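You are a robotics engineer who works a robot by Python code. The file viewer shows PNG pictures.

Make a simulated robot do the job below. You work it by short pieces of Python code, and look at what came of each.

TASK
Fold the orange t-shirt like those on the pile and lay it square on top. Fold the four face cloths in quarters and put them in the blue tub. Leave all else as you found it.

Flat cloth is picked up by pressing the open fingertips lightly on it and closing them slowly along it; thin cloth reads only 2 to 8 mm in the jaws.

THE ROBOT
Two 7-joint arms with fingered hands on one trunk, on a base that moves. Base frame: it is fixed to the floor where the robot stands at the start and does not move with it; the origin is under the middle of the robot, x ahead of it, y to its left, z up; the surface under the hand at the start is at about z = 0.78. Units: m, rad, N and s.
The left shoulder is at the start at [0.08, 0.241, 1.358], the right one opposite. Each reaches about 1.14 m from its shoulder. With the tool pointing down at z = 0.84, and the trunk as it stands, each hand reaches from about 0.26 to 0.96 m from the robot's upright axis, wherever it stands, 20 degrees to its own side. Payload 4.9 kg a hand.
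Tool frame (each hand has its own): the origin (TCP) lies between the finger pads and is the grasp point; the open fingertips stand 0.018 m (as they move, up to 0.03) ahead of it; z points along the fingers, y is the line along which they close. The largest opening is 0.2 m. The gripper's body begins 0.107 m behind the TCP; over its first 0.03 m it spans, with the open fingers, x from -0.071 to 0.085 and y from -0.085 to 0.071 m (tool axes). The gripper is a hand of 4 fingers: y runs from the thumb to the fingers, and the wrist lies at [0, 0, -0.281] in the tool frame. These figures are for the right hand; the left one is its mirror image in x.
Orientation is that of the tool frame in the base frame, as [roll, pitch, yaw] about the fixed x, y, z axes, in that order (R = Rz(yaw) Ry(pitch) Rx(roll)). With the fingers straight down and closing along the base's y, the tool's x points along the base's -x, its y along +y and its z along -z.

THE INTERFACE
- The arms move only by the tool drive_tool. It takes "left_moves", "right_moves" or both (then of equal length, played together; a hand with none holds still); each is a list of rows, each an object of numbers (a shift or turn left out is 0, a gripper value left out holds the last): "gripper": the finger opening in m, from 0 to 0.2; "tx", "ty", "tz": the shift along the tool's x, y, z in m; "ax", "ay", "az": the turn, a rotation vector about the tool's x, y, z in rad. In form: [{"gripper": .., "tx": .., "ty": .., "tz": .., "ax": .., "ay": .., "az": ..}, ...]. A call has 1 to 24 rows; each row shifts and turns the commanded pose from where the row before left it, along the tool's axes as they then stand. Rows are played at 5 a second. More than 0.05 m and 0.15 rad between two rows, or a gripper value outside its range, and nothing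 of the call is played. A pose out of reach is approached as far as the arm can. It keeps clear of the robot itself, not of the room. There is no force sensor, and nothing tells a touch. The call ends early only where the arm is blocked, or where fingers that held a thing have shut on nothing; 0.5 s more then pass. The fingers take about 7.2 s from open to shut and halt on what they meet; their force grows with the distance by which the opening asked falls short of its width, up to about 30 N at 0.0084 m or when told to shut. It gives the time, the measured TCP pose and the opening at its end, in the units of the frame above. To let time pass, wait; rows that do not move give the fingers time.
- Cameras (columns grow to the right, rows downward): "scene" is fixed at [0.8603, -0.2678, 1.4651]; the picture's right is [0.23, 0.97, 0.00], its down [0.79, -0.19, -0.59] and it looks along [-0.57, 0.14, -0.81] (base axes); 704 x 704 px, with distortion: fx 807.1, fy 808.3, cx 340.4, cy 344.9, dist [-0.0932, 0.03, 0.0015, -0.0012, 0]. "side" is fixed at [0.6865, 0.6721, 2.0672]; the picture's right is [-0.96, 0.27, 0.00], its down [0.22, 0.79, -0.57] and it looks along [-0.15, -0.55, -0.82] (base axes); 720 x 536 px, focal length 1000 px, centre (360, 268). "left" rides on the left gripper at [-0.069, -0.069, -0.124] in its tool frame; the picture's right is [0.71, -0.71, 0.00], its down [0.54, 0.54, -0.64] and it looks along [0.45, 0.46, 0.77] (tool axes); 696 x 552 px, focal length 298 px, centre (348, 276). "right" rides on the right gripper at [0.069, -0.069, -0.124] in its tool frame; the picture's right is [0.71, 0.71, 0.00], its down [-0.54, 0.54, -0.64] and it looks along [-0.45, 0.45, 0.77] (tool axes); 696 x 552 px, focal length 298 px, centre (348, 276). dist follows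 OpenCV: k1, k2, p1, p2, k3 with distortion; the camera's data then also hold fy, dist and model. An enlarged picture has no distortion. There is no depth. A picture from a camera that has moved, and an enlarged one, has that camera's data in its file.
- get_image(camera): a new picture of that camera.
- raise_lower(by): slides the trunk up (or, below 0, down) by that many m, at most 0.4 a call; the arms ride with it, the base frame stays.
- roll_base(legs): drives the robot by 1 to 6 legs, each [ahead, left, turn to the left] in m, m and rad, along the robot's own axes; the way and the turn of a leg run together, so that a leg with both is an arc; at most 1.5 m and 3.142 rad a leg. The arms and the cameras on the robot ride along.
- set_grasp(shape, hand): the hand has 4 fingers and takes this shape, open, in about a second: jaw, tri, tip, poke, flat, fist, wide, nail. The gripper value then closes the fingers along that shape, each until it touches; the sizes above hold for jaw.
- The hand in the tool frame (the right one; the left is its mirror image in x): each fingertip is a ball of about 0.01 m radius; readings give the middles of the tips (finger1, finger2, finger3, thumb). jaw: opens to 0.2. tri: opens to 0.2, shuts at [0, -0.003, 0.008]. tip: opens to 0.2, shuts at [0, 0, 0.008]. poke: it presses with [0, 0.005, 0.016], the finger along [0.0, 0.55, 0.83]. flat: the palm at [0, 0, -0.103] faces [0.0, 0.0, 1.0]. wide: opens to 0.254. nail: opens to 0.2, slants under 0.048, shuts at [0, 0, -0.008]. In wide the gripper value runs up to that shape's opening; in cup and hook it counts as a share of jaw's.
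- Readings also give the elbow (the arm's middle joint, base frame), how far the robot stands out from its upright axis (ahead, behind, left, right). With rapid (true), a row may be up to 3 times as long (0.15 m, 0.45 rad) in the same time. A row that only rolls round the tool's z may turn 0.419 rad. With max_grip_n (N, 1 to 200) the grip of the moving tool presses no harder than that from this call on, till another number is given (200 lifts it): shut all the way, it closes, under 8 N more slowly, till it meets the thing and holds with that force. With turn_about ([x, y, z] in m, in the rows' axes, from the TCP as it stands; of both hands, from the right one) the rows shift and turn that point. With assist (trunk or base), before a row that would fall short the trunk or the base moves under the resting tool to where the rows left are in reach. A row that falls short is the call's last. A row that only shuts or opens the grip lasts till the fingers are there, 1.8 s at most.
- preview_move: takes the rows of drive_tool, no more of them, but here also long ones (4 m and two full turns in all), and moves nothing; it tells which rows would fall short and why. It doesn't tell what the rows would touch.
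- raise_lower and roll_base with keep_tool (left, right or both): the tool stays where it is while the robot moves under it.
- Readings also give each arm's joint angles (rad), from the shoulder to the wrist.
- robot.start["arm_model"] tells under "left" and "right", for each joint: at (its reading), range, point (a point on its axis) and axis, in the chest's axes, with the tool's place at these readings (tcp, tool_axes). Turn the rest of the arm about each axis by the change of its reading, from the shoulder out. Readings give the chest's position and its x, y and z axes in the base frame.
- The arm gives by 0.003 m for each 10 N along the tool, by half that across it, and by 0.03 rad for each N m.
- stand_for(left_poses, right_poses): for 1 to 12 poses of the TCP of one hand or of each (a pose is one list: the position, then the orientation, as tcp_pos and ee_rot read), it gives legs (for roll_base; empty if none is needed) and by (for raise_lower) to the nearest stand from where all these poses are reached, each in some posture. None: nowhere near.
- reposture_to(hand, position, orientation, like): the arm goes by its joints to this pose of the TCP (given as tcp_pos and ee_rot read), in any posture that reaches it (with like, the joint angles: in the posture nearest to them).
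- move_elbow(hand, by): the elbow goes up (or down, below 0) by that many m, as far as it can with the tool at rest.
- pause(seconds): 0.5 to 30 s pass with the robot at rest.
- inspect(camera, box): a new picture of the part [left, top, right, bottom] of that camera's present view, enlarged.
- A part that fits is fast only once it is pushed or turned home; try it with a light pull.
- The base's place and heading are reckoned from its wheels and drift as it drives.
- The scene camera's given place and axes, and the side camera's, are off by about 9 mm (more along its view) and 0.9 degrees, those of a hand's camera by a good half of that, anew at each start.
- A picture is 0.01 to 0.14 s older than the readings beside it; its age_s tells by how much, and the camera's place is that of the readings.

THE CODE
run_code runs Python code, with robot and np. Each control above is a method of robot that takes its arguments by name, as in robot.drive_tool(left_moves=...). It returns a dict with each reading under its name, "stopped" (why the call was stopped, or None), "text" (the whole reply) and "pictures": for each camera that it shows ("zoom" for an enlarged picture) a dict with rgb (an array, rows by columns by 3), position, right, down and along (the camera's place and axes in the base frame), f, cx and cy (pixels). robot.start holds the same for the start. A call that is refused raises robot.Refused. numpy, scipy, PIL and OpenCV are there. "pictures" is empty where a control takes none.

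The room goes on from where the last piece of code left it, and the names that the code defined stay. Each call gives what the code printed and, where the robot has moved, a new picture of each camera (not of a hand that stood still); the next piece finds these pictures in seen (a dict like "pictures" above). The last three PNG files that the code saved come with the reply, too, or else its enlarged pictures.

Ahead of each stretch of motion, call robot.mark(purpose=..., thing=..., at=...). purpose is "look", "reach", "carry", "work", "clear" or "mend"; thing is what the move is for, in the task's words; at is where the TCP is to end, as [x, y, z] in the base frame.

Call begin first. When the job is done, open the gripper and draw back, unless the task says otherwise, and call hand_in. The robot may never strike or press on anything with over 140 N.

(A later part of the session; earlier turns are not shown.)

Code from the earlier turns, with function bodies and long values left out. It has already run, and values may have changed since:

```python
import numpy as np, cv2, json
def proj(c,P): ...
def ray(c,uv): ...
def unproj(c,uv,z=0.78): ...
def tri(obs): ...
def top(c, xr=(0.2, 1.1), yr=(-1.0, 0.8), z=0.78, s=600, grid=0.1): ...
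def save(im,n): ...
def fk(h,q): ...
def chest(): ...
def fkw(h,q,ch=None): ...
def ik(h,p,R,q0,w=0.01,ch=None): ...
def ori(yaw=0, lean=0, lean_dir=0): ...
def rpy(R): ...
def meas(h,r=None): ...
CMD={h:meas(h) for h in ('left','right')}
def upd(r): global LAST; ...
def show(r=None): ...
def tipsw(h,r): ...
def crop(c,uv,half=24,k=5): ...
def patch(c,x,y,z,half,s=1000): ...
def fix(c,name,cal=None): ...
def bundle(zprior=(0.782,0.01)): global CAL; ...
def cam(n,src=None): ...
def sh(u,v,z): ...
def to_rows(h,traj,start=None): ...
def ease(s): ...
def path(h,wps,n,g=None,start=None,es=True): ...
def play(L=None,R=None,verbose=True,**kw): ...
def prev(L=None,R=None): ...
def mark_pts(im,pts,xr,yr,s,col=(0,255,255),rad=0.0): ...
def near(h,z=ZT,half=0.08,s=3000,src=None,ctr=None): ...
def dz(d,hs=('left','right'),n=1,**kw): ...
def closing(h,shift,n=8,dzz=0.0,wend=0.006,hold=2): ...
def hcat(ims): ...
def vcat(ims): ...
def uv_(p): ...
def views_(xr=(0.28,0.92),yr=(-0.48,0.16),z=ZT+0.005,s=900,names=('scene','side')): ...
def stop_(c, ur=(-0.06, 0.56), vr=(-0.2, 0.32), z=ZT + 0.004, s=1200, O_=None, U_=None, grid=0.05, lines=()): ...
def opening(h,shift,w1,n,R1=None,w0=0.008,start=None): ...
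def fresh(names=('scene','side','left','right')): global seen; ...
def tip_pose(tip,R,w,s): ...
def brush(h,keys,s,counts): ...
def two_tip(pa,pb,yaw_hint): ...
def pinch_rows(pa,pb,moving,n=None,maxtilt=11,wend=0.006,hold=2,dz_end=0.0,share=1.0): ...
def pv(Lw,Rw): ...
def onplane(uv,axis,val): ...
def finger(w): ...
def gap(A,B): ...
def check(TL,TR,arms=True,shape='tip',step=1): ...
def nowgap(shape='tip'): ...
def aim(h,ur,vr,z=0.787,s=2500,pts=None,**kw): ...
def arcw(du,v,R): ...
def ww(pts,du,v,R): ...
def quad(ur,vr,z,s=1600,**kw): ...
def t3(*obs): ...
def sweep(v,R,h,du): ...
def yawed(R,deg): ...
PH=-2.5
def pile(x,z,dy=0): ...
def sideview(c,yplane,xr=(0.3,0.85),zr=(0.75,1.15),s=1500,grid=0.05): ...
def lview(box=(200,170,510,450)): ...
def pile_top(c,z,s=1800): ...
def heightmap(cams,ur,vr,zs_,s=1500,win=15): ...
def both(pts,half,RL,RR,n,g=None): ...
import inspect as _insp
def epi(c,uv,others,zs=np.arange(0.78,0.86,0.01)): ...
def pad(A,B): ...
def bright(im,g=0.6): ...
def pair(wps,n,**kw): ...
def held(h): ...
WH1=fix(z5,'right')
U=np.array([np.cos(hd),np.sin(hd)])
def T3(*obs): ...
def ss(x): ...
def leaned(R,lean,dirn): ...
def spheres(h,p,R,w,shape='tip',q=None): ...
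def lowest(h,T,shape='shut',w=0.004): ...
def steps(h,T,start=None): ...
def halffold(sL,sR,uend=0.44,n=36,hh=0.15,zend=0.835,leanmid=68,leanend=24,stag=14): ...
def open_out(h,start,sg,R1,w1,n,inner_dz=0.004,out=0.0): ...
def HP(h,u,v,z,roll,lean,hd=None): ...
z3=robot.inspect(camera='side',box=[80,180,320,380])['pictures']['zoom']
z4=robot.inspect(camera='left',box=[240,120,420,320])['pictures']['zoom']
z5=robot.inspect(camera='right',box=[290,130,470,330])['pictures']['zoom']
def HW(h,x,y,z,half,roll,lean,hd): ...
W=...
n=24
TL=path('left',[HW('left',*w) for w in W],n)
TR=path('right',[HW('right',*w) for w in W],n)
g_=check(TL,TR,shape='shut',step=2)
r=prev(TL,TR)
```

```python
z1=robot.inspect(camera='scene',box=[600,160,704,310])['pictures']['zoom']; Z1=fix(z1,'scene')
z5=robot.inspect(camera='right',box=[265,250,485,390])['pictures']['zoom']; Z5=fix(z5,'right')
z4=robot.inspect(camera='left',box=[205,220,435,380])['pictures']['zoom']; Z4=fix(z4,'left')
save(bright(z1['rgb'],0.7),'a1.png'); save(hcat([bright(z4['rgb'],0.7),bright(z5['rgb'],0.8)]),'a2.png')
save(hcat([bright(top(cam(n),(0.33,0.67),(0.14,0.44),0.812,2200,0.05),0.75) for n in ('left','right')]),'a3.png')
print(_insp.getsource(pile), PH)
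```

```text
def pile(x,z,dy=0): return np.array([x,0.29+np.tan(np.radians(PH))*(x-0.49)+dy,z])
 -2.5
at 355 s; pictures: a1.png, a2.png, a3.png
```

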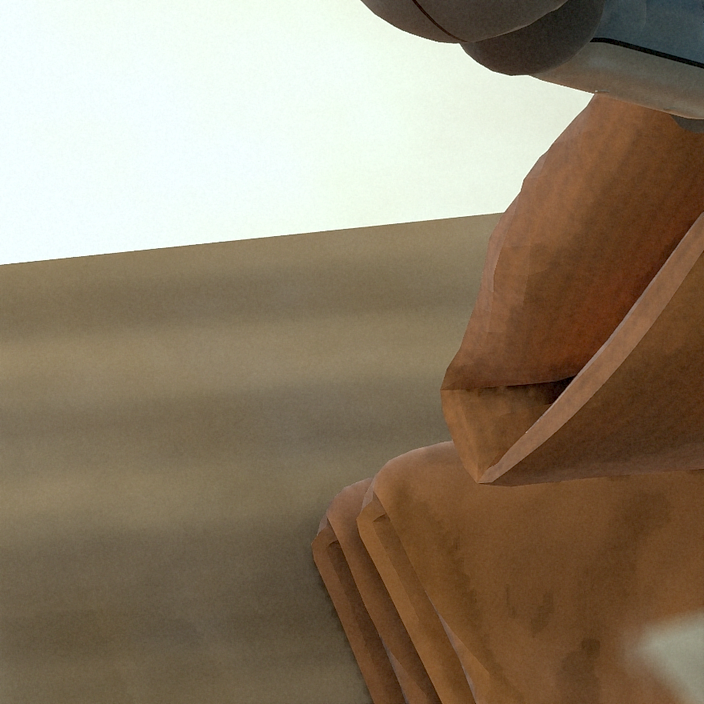

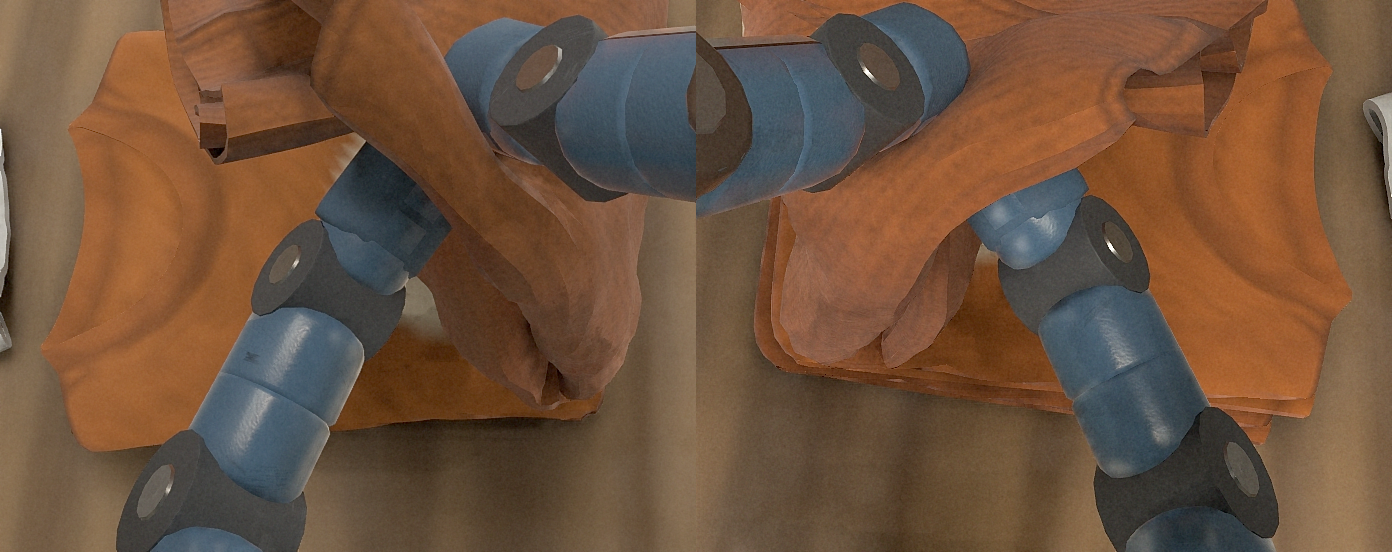

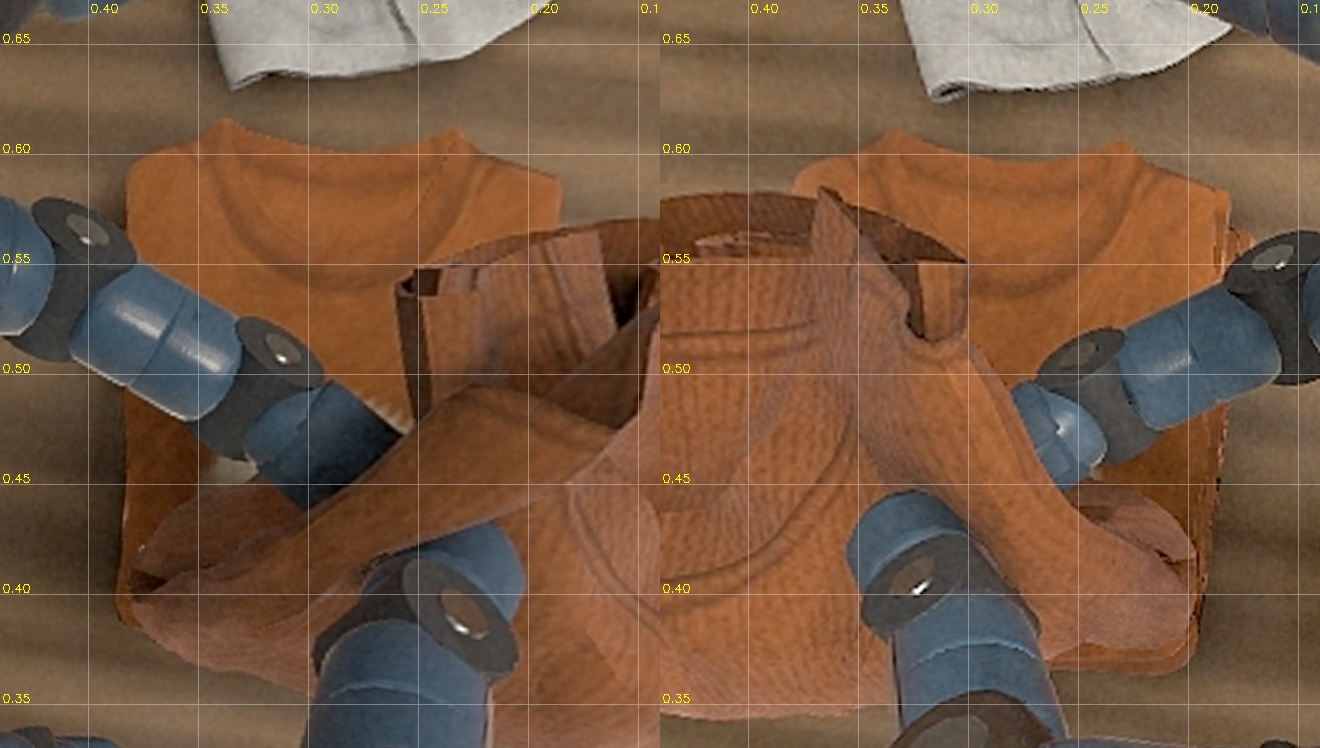

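```python
T3((Z1,(480,483)),(Z5,(192,366)))
T3((Z1,(443,390)),(Z5,(135,358)))
T3((Z4,(41,347)),(Z5,(1331-696,72)))
T3((Z4,(68,128)),(Z5,(1352-696,298)))
for z in (0.84,0.85,0.86): print(unproj(Z4,np.array([548.,405]),z).round(3))
```

```text
[0.4167 0.1936 0.8574] uv [ 0.08 -0.39] [array([-7.5, -2.2]), array([ 3.2, -3.5])]
[0.3967 0.1938 0.8654] uv [ 0.0599 -0.3899] [array([-0. , -0.1]), array([-0.1,  0.1])]
[0.6193 0.335  0.8013] uv [ 0.28   -0.5349] [array([4.9, 0.1]), array([ 4.6, -0.5])]
[0.6139 0.2295 0.8023] uv [ 0.2765 -0.4294] [array([4.4, 0.5]), array([ 5.1, -0.1])]
[0.408 0.386 0.84 ]
[0.409 0.388 0.85 ]
[0.409 0.389 0.86 ]
at 355 s; pictures: none, as the robot has not moved
```

```python
def yc(x): return 0.2915-0.036*(x-0.39)
W=[(0.404,0.995,0.079,50,60),(0.435,0.972,0.079,48,58),(0.487,0.942,0.079,42,52),(0.530,0.898,0.079,32,42),(0.552,0.865,0.078,24,32),(0.562,0.845,0.077,20,26)]
n=18
TL=path('left',[HW('left',x,yc(x),z,hf,ro,le,-2.3) for x,z,hf,ro,le in W],n); TR=path('right',[HW('right',x,yc(x),z,hf,ro,le,-2.3) for x,z,hf,ro,le in W],n)
print(steps('left',TL),steps('right',TR),lowest('left',TL)); g_=check(TL,TR,shape='shut',step=2); r=prev(TL,TR)
if 'every row' in r['text'] and g_>18:
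    robot.mark(purpose='carry',thing='orange t-shirt, lay it on the pile',at=list(map(float,TL[-1][0])))
    play(TL,TR)
    fresh()
    save(hcat([bright(top(cam(n),(0.33,0.67),(0.14,0.44),0.825,2200,0.05),0.75) for n in ('left','right')]),'a3.png')
```

```text
(np.float64(0.025), np.float64(0.075)) (np.float64(0.025), np.float64(0.075)) [0.926, 0.915, 0.903, 0.891, 0.881, 0.873, 0.866, 0.859, 0.852, 0.844, 0.838, 0.832, 0.828, 0.824, 0.819, 0.815, 0.811, 0.808]
gaps mm [28, 26, 24, 20, 20, 25, 32, 39, 45, 48] q {'left': array([ 1.3745,  1.2289, -1.8698,  1.7832,  1.5996, -1.1907,  1.5573]), 'right': array([ 0.2823,  1.1945, -1.8115,  1.699 ,  1.1779, -0.9411,  2.754 ])}
every row is in reach
left fingertips at the last pose, as now bent (base frame): [[0.671, 0.319, 0.857], [0.566, 0.367, 0.84], [0.457, 0.399, 0.822], [0.56, 0.348, 0.845]]
right fingertips at the last pose, as now bent (base frame): [[0.667, 0.243, 0.855], [0.559, 0.204, 0.838], [0.447, 0.179, 0.821], [0.553, 0.222, 0.843]]
t 359.2 stopped None
left [0.5644 0.3622 0.8451] err [-0.7 -0.   0.1] rot [-0.2 -0.2  0.2] grip 0.0143 q [1.363, 1.292, -1.925, 1.791, 1.653, -1.114, 1.55]
right [0.5568 0.2085 0.8439] err [-2.1  0.1 -1.1] rot [-0.3  0.1  0.1] grip 0.0121 q [0.276, 1.204, -1.822, 1.705, 1.176, -0.937, 2.77]
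left tips [[-0.1151, 0.0003, 0.0058], [0.0016, 0.0073, 0.0019], [0.1161, 0.0004, 0.006], [0.0002, -0.0125, 0.0057]]
right tips [[0.1162, -0.0001, 0.0058], [-0.0005, 0.0071, 0.0026], [-0.1157, 0.0003, 0.0065], [-0.0004, -0.0124, 0.0066]]
at 360 s; pictures: scene, right, left, side, a3.png
```

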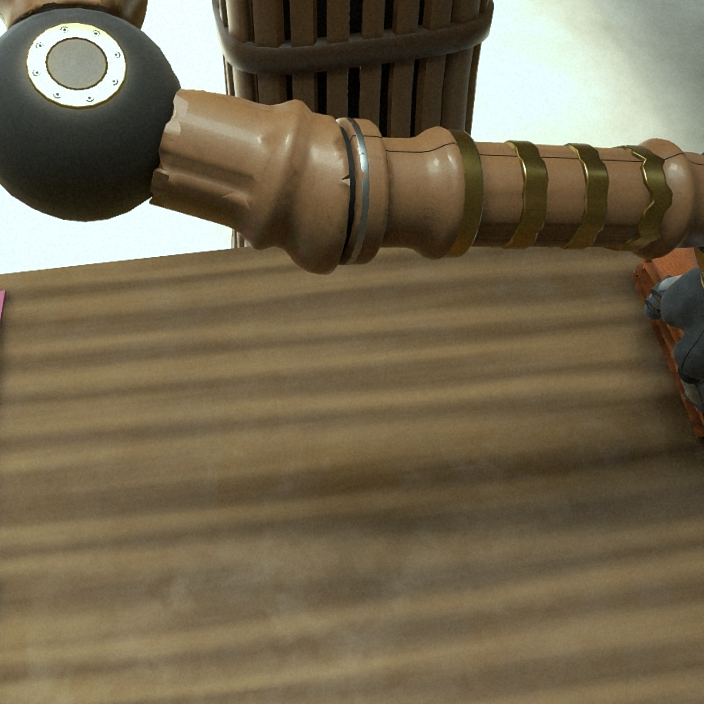

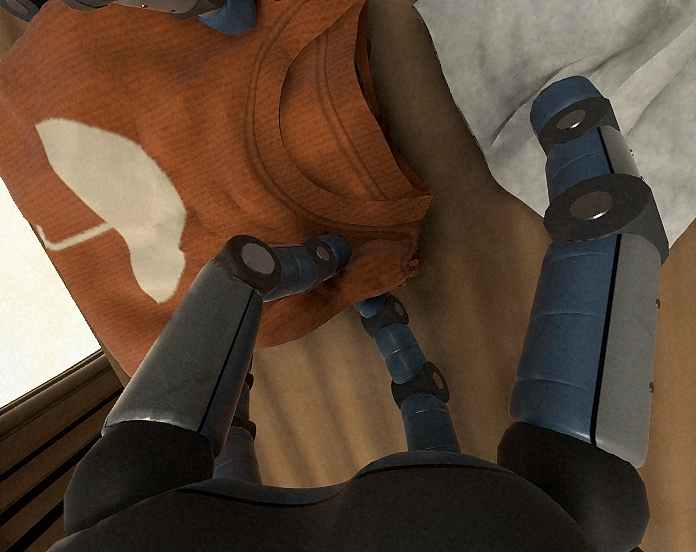

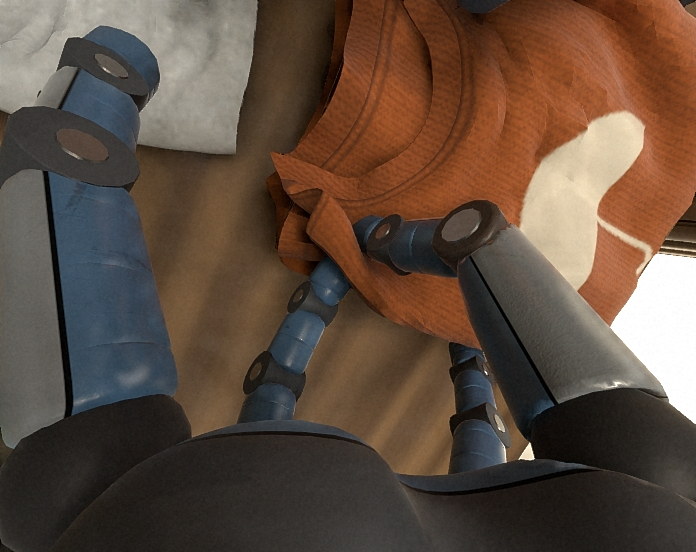

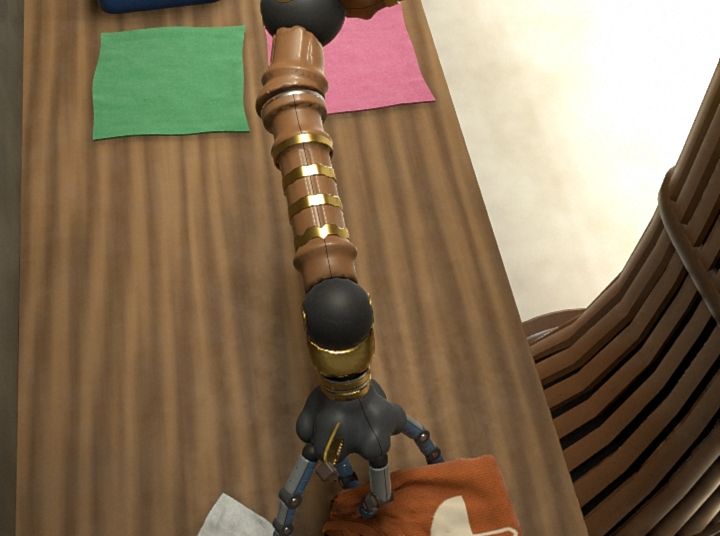

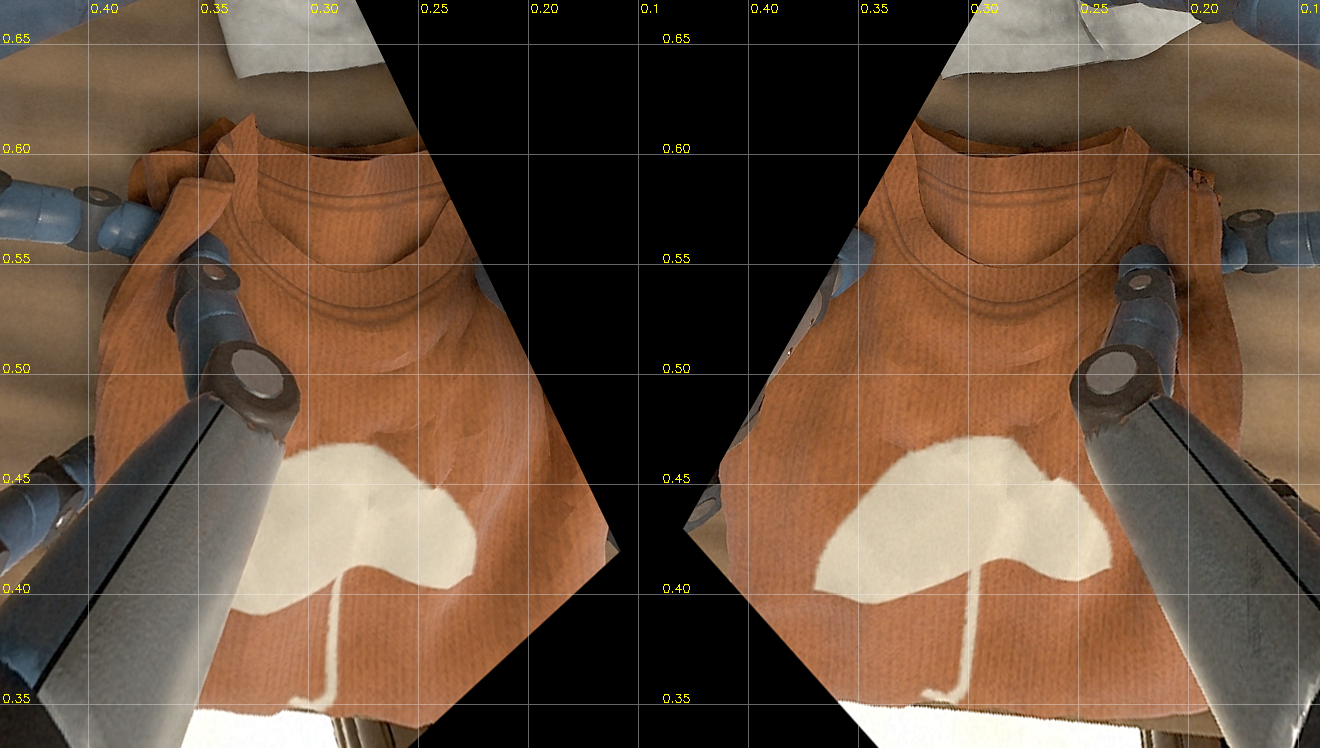

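```python
T3((cam('left'),(650,252)),(cam('right'),(50,247)),(cam('side'),(512,530)))
T3((cam('left'),(598,213)),(cam('right'),(112,226)))
z1=robot.inspect(camera='scene',box=[610,220,704,330])['pictures']['zoom']; Z1=fix(z1,'scene')
z3=robot.inspect(camera='side',box=[310,420,550,536])['pictures']['zoom']; Z3=fix(z3,'side')
save(hcat([bright(z1['rgb'],0.7),bright(z3['rgb'],0.8)]),'a1.png')
for z in (0.825,0.835,0.845): print(unproj(cam('side'),np.array([493.,456]),z).round(3))
```

```text
[0.3853 0.2967 0.8476] uv [ 0.0467 -0.4926] [array([-1.2, -1.9]), array([-2. , -1.3]), array([ 0.4, -0.3])]
[0.4322 0.2892 0.8437] uv [ 0.0937 -0.4859] [array([-1.9, -0.6]), array([-1.9,  0.5])]
[0.37  0.189 0.825]
[0.372 0.193 0.835]
[0.375 0.197 0.845]
at 361 s; pictures: a1.png
```

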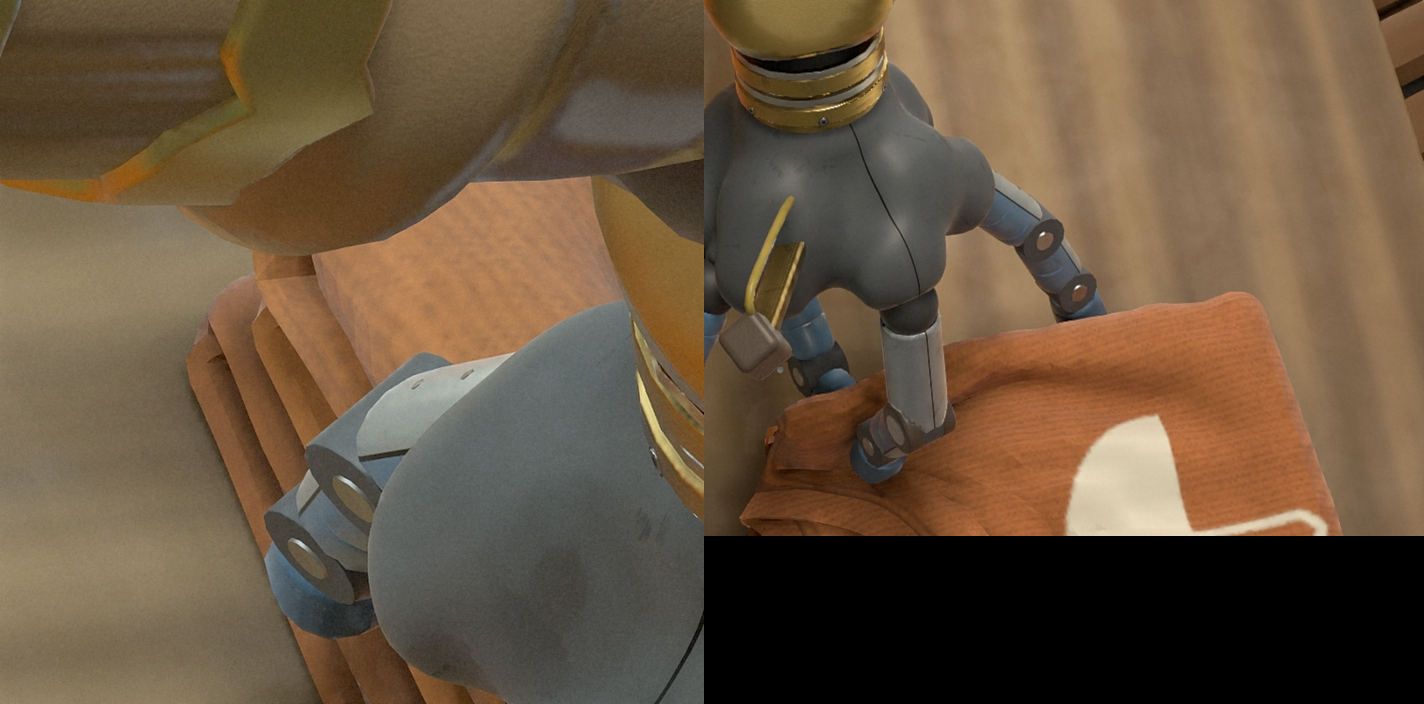

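```python
hdp=-2.3; O=np.array([0.372,yc(0.372)]); U=np.array([np.cos(np.radians(hdp)),np.sin(np.radians(hdp))]); V=np.array([U[1],-U[0]]); U3=np.r_[U,0]; V3=np.r_[V,0]
OL=open_out('left',CMD['left'],1,HP('left',0,0,0,20,16)[1],0.044,8,inner_dz=-0.006,out=0.014)
OR=open_out('right',CMD['right'],-1,HP('right',0,0,0,20,16)[1],0.044,8,inner_dz=-0.006,out=0.014)
TL=OL+path('left',[(OL[-1][0]-V3*0.025+[0,0,0.035],HP('left',0,0,0,20,20)[1]),(OL[-1][0]-V3*0.05+[0,0,0.10],HP('left',0,0,0,22,28)[1])],6,start=OL[-1][:2])
TR=OR+path('right',[(OR[-1][0]+V3*0.025+[0,0,0.035],HP('right',0,0,0,20,20)[1]),(OR[-1][0]+V3*0.05+[0,0,0.10],HP('right',0,0,0,22,28)[1])],6,start=OR[-1][:2])
print(lowest('left',TL,'tip'),steps('left',TL)); g_=check(TL,TR,step=2); r=prev(TL,TR)
if 'every row' in r['text'] and g_>12:
    robot.mark(purpose='clear',thing='orange t-shirt, let go on the pile',at=list(map(float,TL[-1][0])))
    play(TL,TR,verbose=False)
    fresh()
    save(hcat([bright(top(cam(n),(0.33,0.67),(0.14,0.44),0.835,2200,0.05),0.75) for n in ('left','right')]),'a3.png')
```

```text
[0.819, 0.817, 0.816, 0.814, 0.813, 0.812, 0.811, 0.81, 0.819, 0.835, 0.854, 0.875, 0.893, 0.905] (np.float64(0.024), np.float64(0.049))
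gaps mm [62, 73, 75, 77, 100, 168, 203, 210] q {'left': array([ 1.4236,  1.3843, -1.7803,  1.7247,  1.8363, -1.2769,  1.3719]), 'right': array([ 0.4994,  1.3113, -1.7734,  1.931 ,  1.288 , -0.9887,  2.6886])}
every row is in reach
left fingertips at the last pose, as now bent (base frame): [[0.679, 0.397, 0.951], [0.576, 0.447, 0.932], [0.468, 0.482, 0.911], [0.569, 0.429, 0.937]]
right fingertips at the last pose, as now bent (base frame): [[0.67, 0.165, 0.95], [0.563, 0.123, 0.929], [0.452, 0.096, 0.91], [0.556, 0.141, 0.935]]
at 365 s; pictures: scene, right, left, side, a3.png
```

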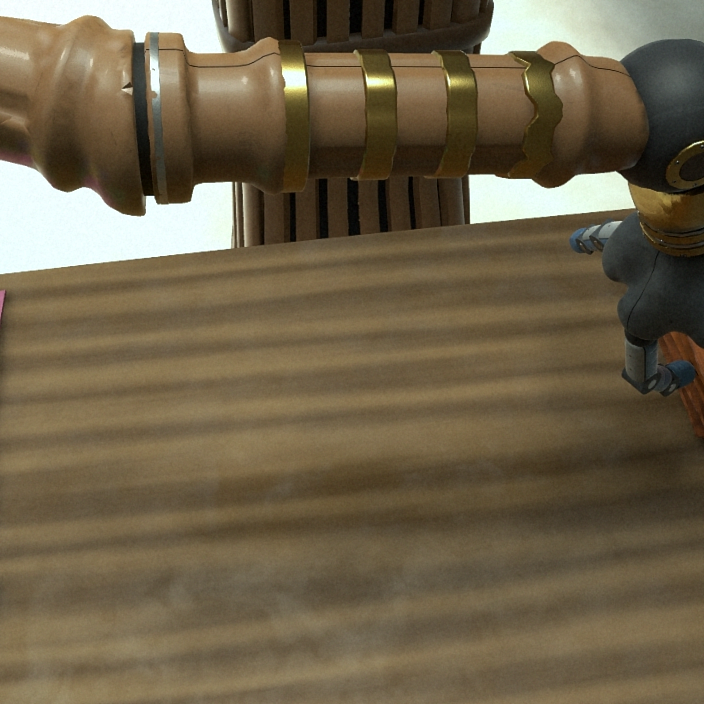

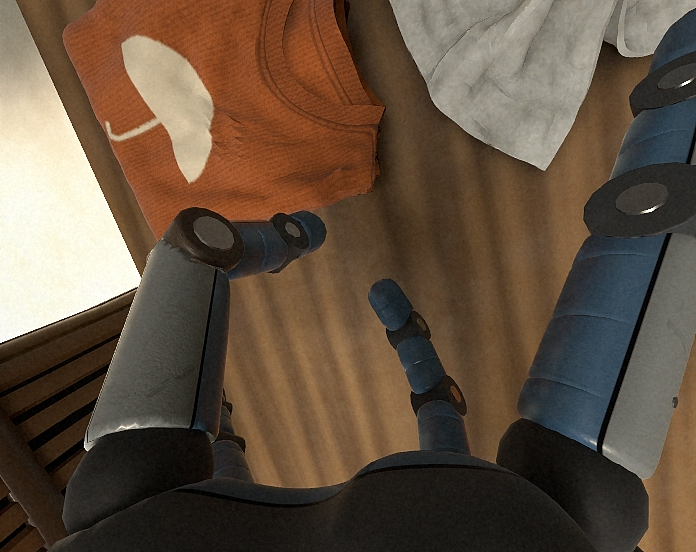

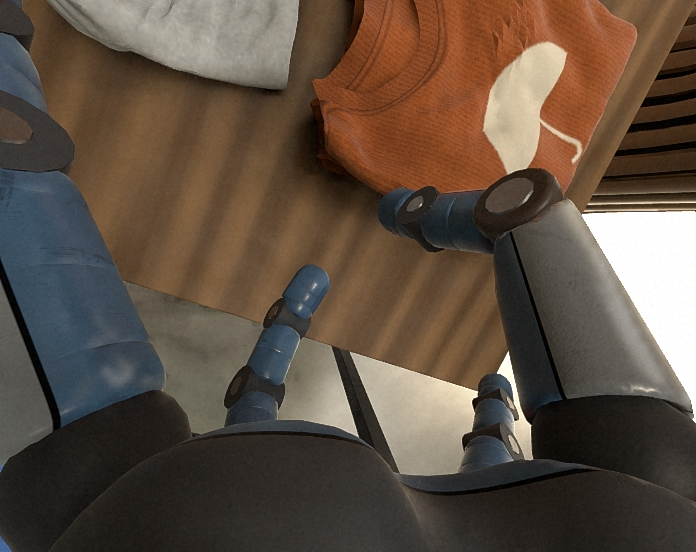

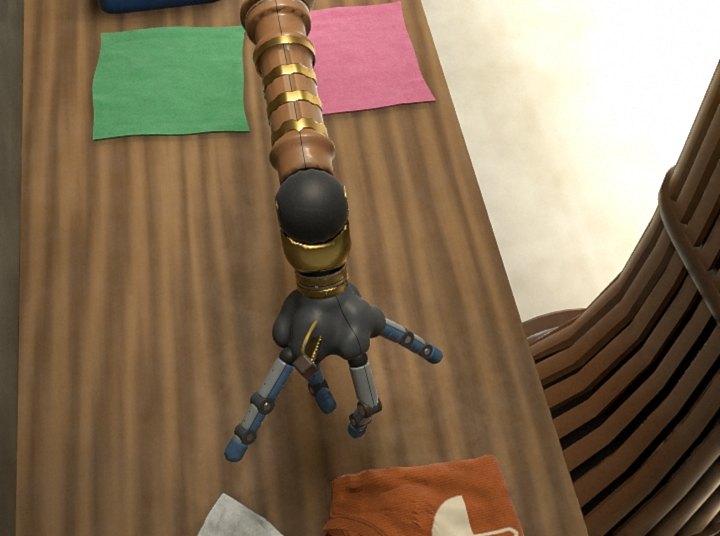

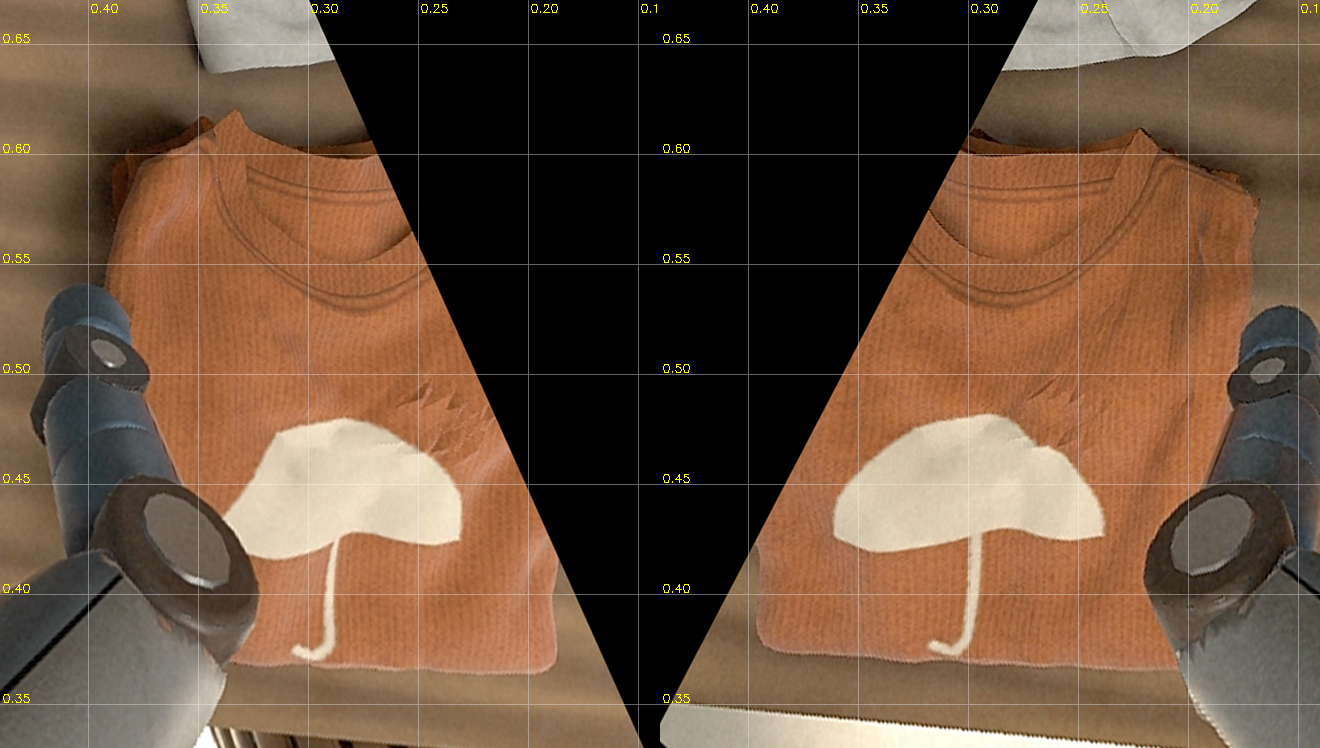

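```python
z3=robot.inspect(camera='side',box=[310,430,540,536])['pictures']['zoom']; Z3=fix(z3,'side')
z5=robot.inspect(camera='right',box=[270,60,430,240])['pictures']['zoom']; Z5=fix(z5,'right')
z4=robot.inspect(camera='left',box=[280,50,440,220])['pictures']['zoom']; Z4=fix(z4,'left')
z1=robot.inspect(camera='scene',box=[620,320,704,450])['pictures']['zoom']; Z1=fix(z1,'scene')
save(bright(z3['rgb'],0.8),'a1.png'); save(hcat([bright(z4['rgb'],0.65),bright(z5['rgb'],0.65)]),'a2.png'); save(bright(z1['rgb'],0.65),'a3.png')
print(cam('left')['position'],cam('right')['position'])
```

```text
[0.6109 0.4242 1.0869] [0.6017 0.1534 1.0907]
at 365 s; pictures: a1.png, a2.png, a3.png
```

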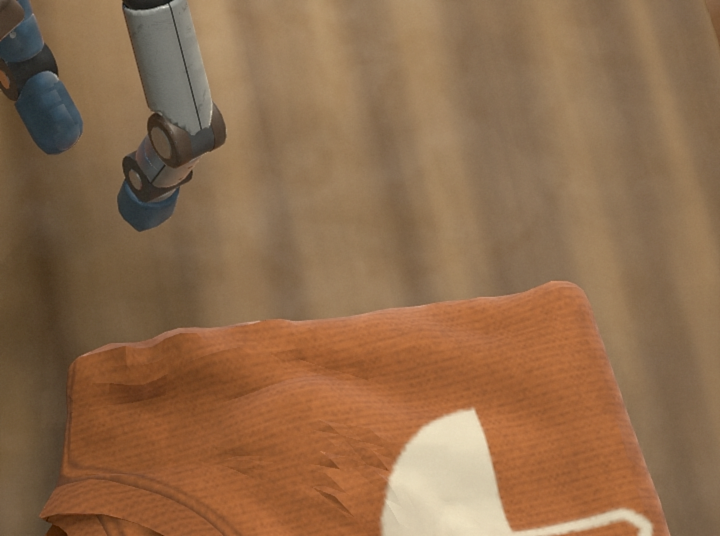

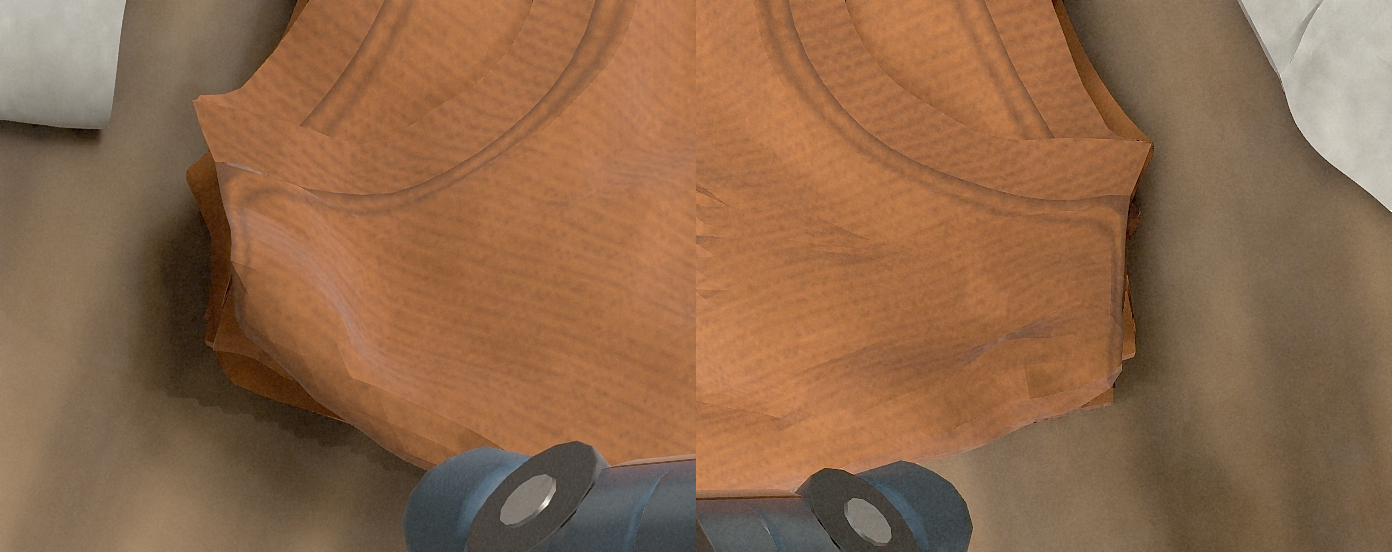

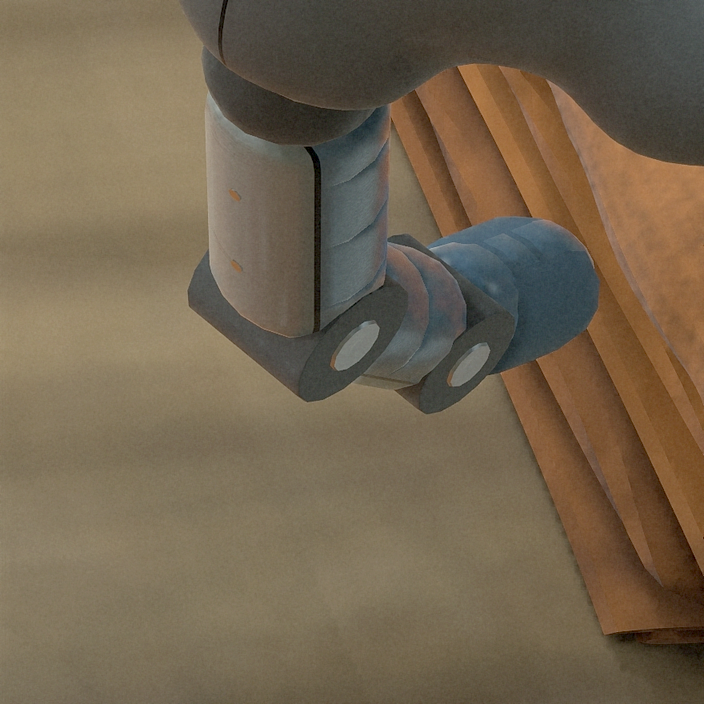

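```python
T3((Z3,(72,360)),(Z5,(424,378)))
T3((Z3,(42,517)),(Z5,(456,143)))
T3((Z3,(575,284)),(cam('left'),(636,30)))
T3((cam('left'),(313,80)),(cam('right'),(345,0)))
for z in (0.82,0.835,0.845):
    print(z,[unproj(Z5,np.array(uv,float),z).round(3)[:2] for uv in [(300,440),(150,485)]],[unproj(Z4,np.array(uv,float),z).round(3)[:2] for uv in [(240,315),(400,450),(213,348)]], unproj(cam('right'),np.array([63.,30]),z).round(3)[:2])
print('pile lower corner',unproj(Z5,np.array([417.,402]),0.785).round(3),unproj(Z1,np.array([604.,635]),0.785).round(3))
```

```text
[0.5838 0.1719 0.8402] uv [0.2164 0.1117] [array([-2.1,  0.5]), array([-3.1,  1.1])]
[0.6111 0.2257 0.8209] uv [0.2415 0.0568] [array([-3.3,  0.3]), array([-4.9,  1.4])]
[0.3728 0.1941 0.8401] uv [0.0047 0.0979] [array([-1.1, -0.8]), array([-0. ,  0.7])]
[0.6156 0.3194 0.8   ] uv [ 0.2423 -0.037 ] [array([5.4, 2.4]), array([ 5.3, -3.4])]
0.82 [array([0.543, 0.171]), array([0.494, 0.176])] [array([0.595, 0.37 ]), array([0.543, 0.388]), array([0.599, 0.38 ])] [0.367 0.409]
0.835 [array([0.546, 0.17 ]), array([0.5  , 0.175])] [array([0.596, 0.373]), array([0.547, 0.39 ]), array([0.6  , 0.383])] [0.38  0.395]
0.845 [array([0.549, 0.169]), array([0.504, 0.174])] [array([0.596, 0.375]), array([0.549, 0.392]), array([0.6  , 0.384])] [0.389 0.385]
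pile lower corner [0.576 0.17  0.785] [0.578 0.17  0.785]
at 365 s; pictures: none, as the robot has not moved
```

```python
ims=[top(WH1,(0.58,0.94),(0.08,0.44),0.79,1900,0.05),top(cam('right'),(0.58,0.94),(0.08,0.44),0.79,1900,0.05)]
save(hcat(ims),'a1.png')
save(hcat([top(cam('left'),(0.58,0.94),(0.08,0.44),0.79,1900,0.05),top(cam('side'),(0.58,0.94),(0.08,0.44),0.79,1900,0.05)]),'a2.png')
z3=robot.inspect(camera='side',box=[80,0,450,150])['pictures']['zoom']; save(z3['rgb'],'a3.png')
```

```text
at 365 s; pictures: a1.png, a2.png, a3.png
```

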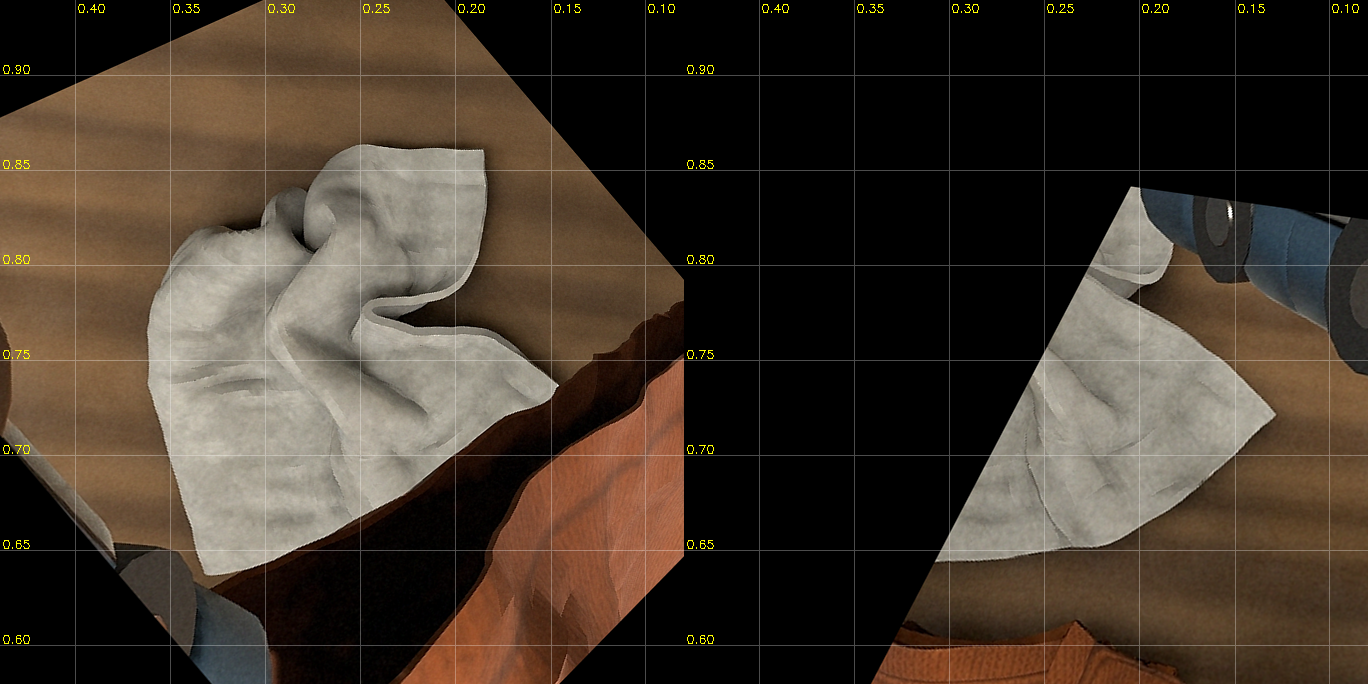

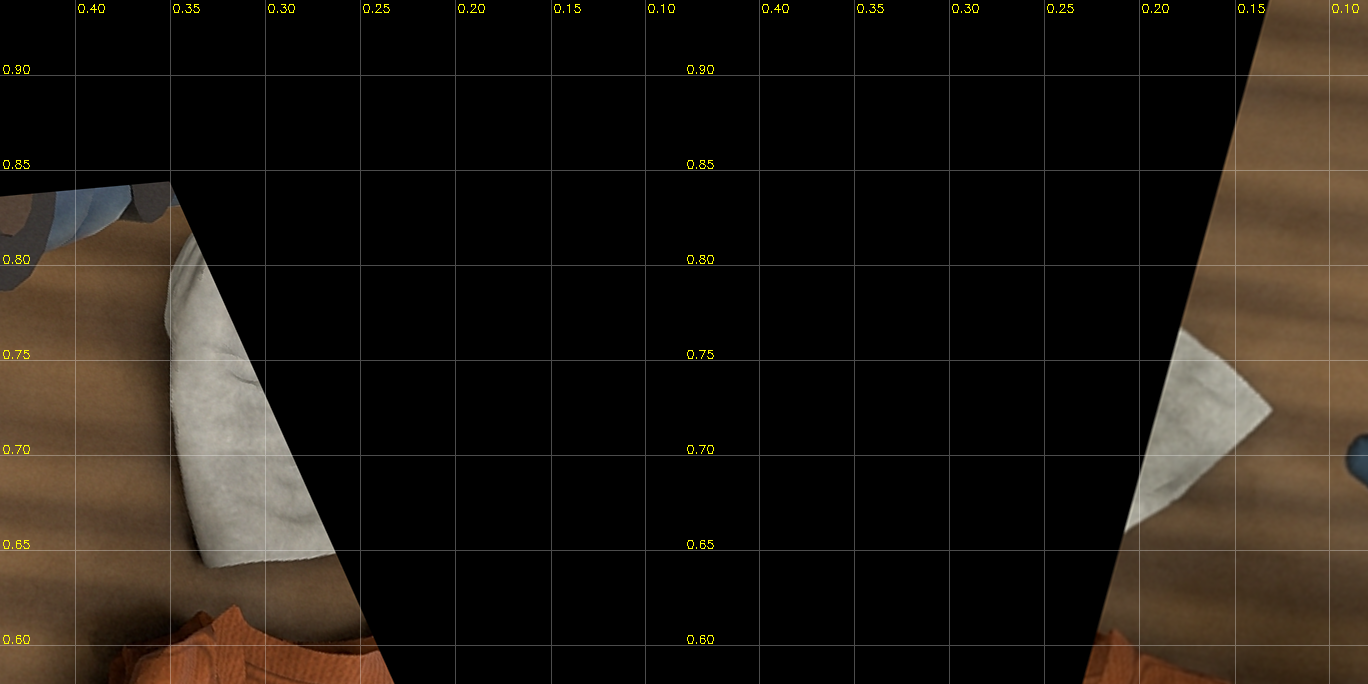

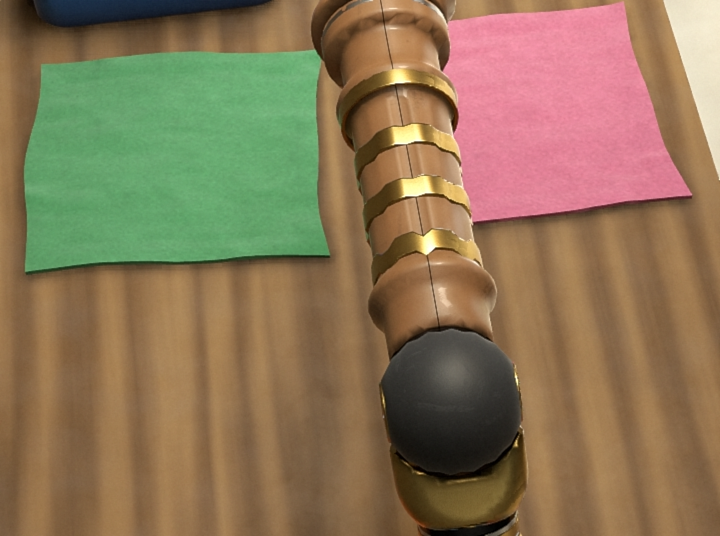

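```python
O=np.array([0.0,0.0]); U=np.array([1.0,0.0]); V=np.array([0,-1.0]); U3=np.r_[U,0]; V3=np.r_[V,0]
n=22
TR=path('right',[([0.64,0.12,0.91],leaned(ori(-145),12,90)),([0.731,0.151,0.85],ori(-128))],n,g=0.034)
TL=path('left',[([0.70,0.43,0.93],leaned(ori(275),15,-60)),([0.82,0.385,0.915],leaned(ori(205),8,0))],n,g=0.034)
print(steps('left',TL),steps('right',TR)); g_=check(TL,TR,step=2); r=prev(TL,TR)
if 'every row' in r['text'] and g_>20:
    robot.mark(purpose='reach',thing='white face cloth, near corner',at=[0.725,0.157,0.80])
    play(TL,TR,verbose=False)
    fresh()
    save(hcat([near('right',z=0.785,half=0.1,s=3200),top(cam('left'),(0.62,0.92),(0.1,0.4),0.79,2133,0.05)]),'a1.png')
```

```text
(np.float64(0.015), np.float64(0.141)) (np.float64(0.012), np.float64(0.044))
gaps mm [203, 181, 153, 124, 99, 88, 86, 87, 77, 69, 64, 62] q {'left': array([ 0.8202,  1.4715, -1.8211,  1.3082,  1.4626, -1.1832, -0.6053]), 'right': array([-0.0427,  1.3656, -1.8075,  1.0189,  1.5158, -1.2613,  1.7578])}
every row is in reach
left fingertips at the last pose, as now bent (base frame): [[0.686, 0.323, 0.91], [0.834, 0.356, 0.909], [0.949, 0.446, 0.946], [0.807, 0.414, 0.905]]
right fingertips at the last pose, as now bent (base frame): [[0.818, 0.267, 0.861], [0.754, 0.132, 0.84], [0.64, 0.036, 0.863], [0.704, 0.171, 0.84]]
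at 370 s; pictures: scene, right, left, side, a1.png
```

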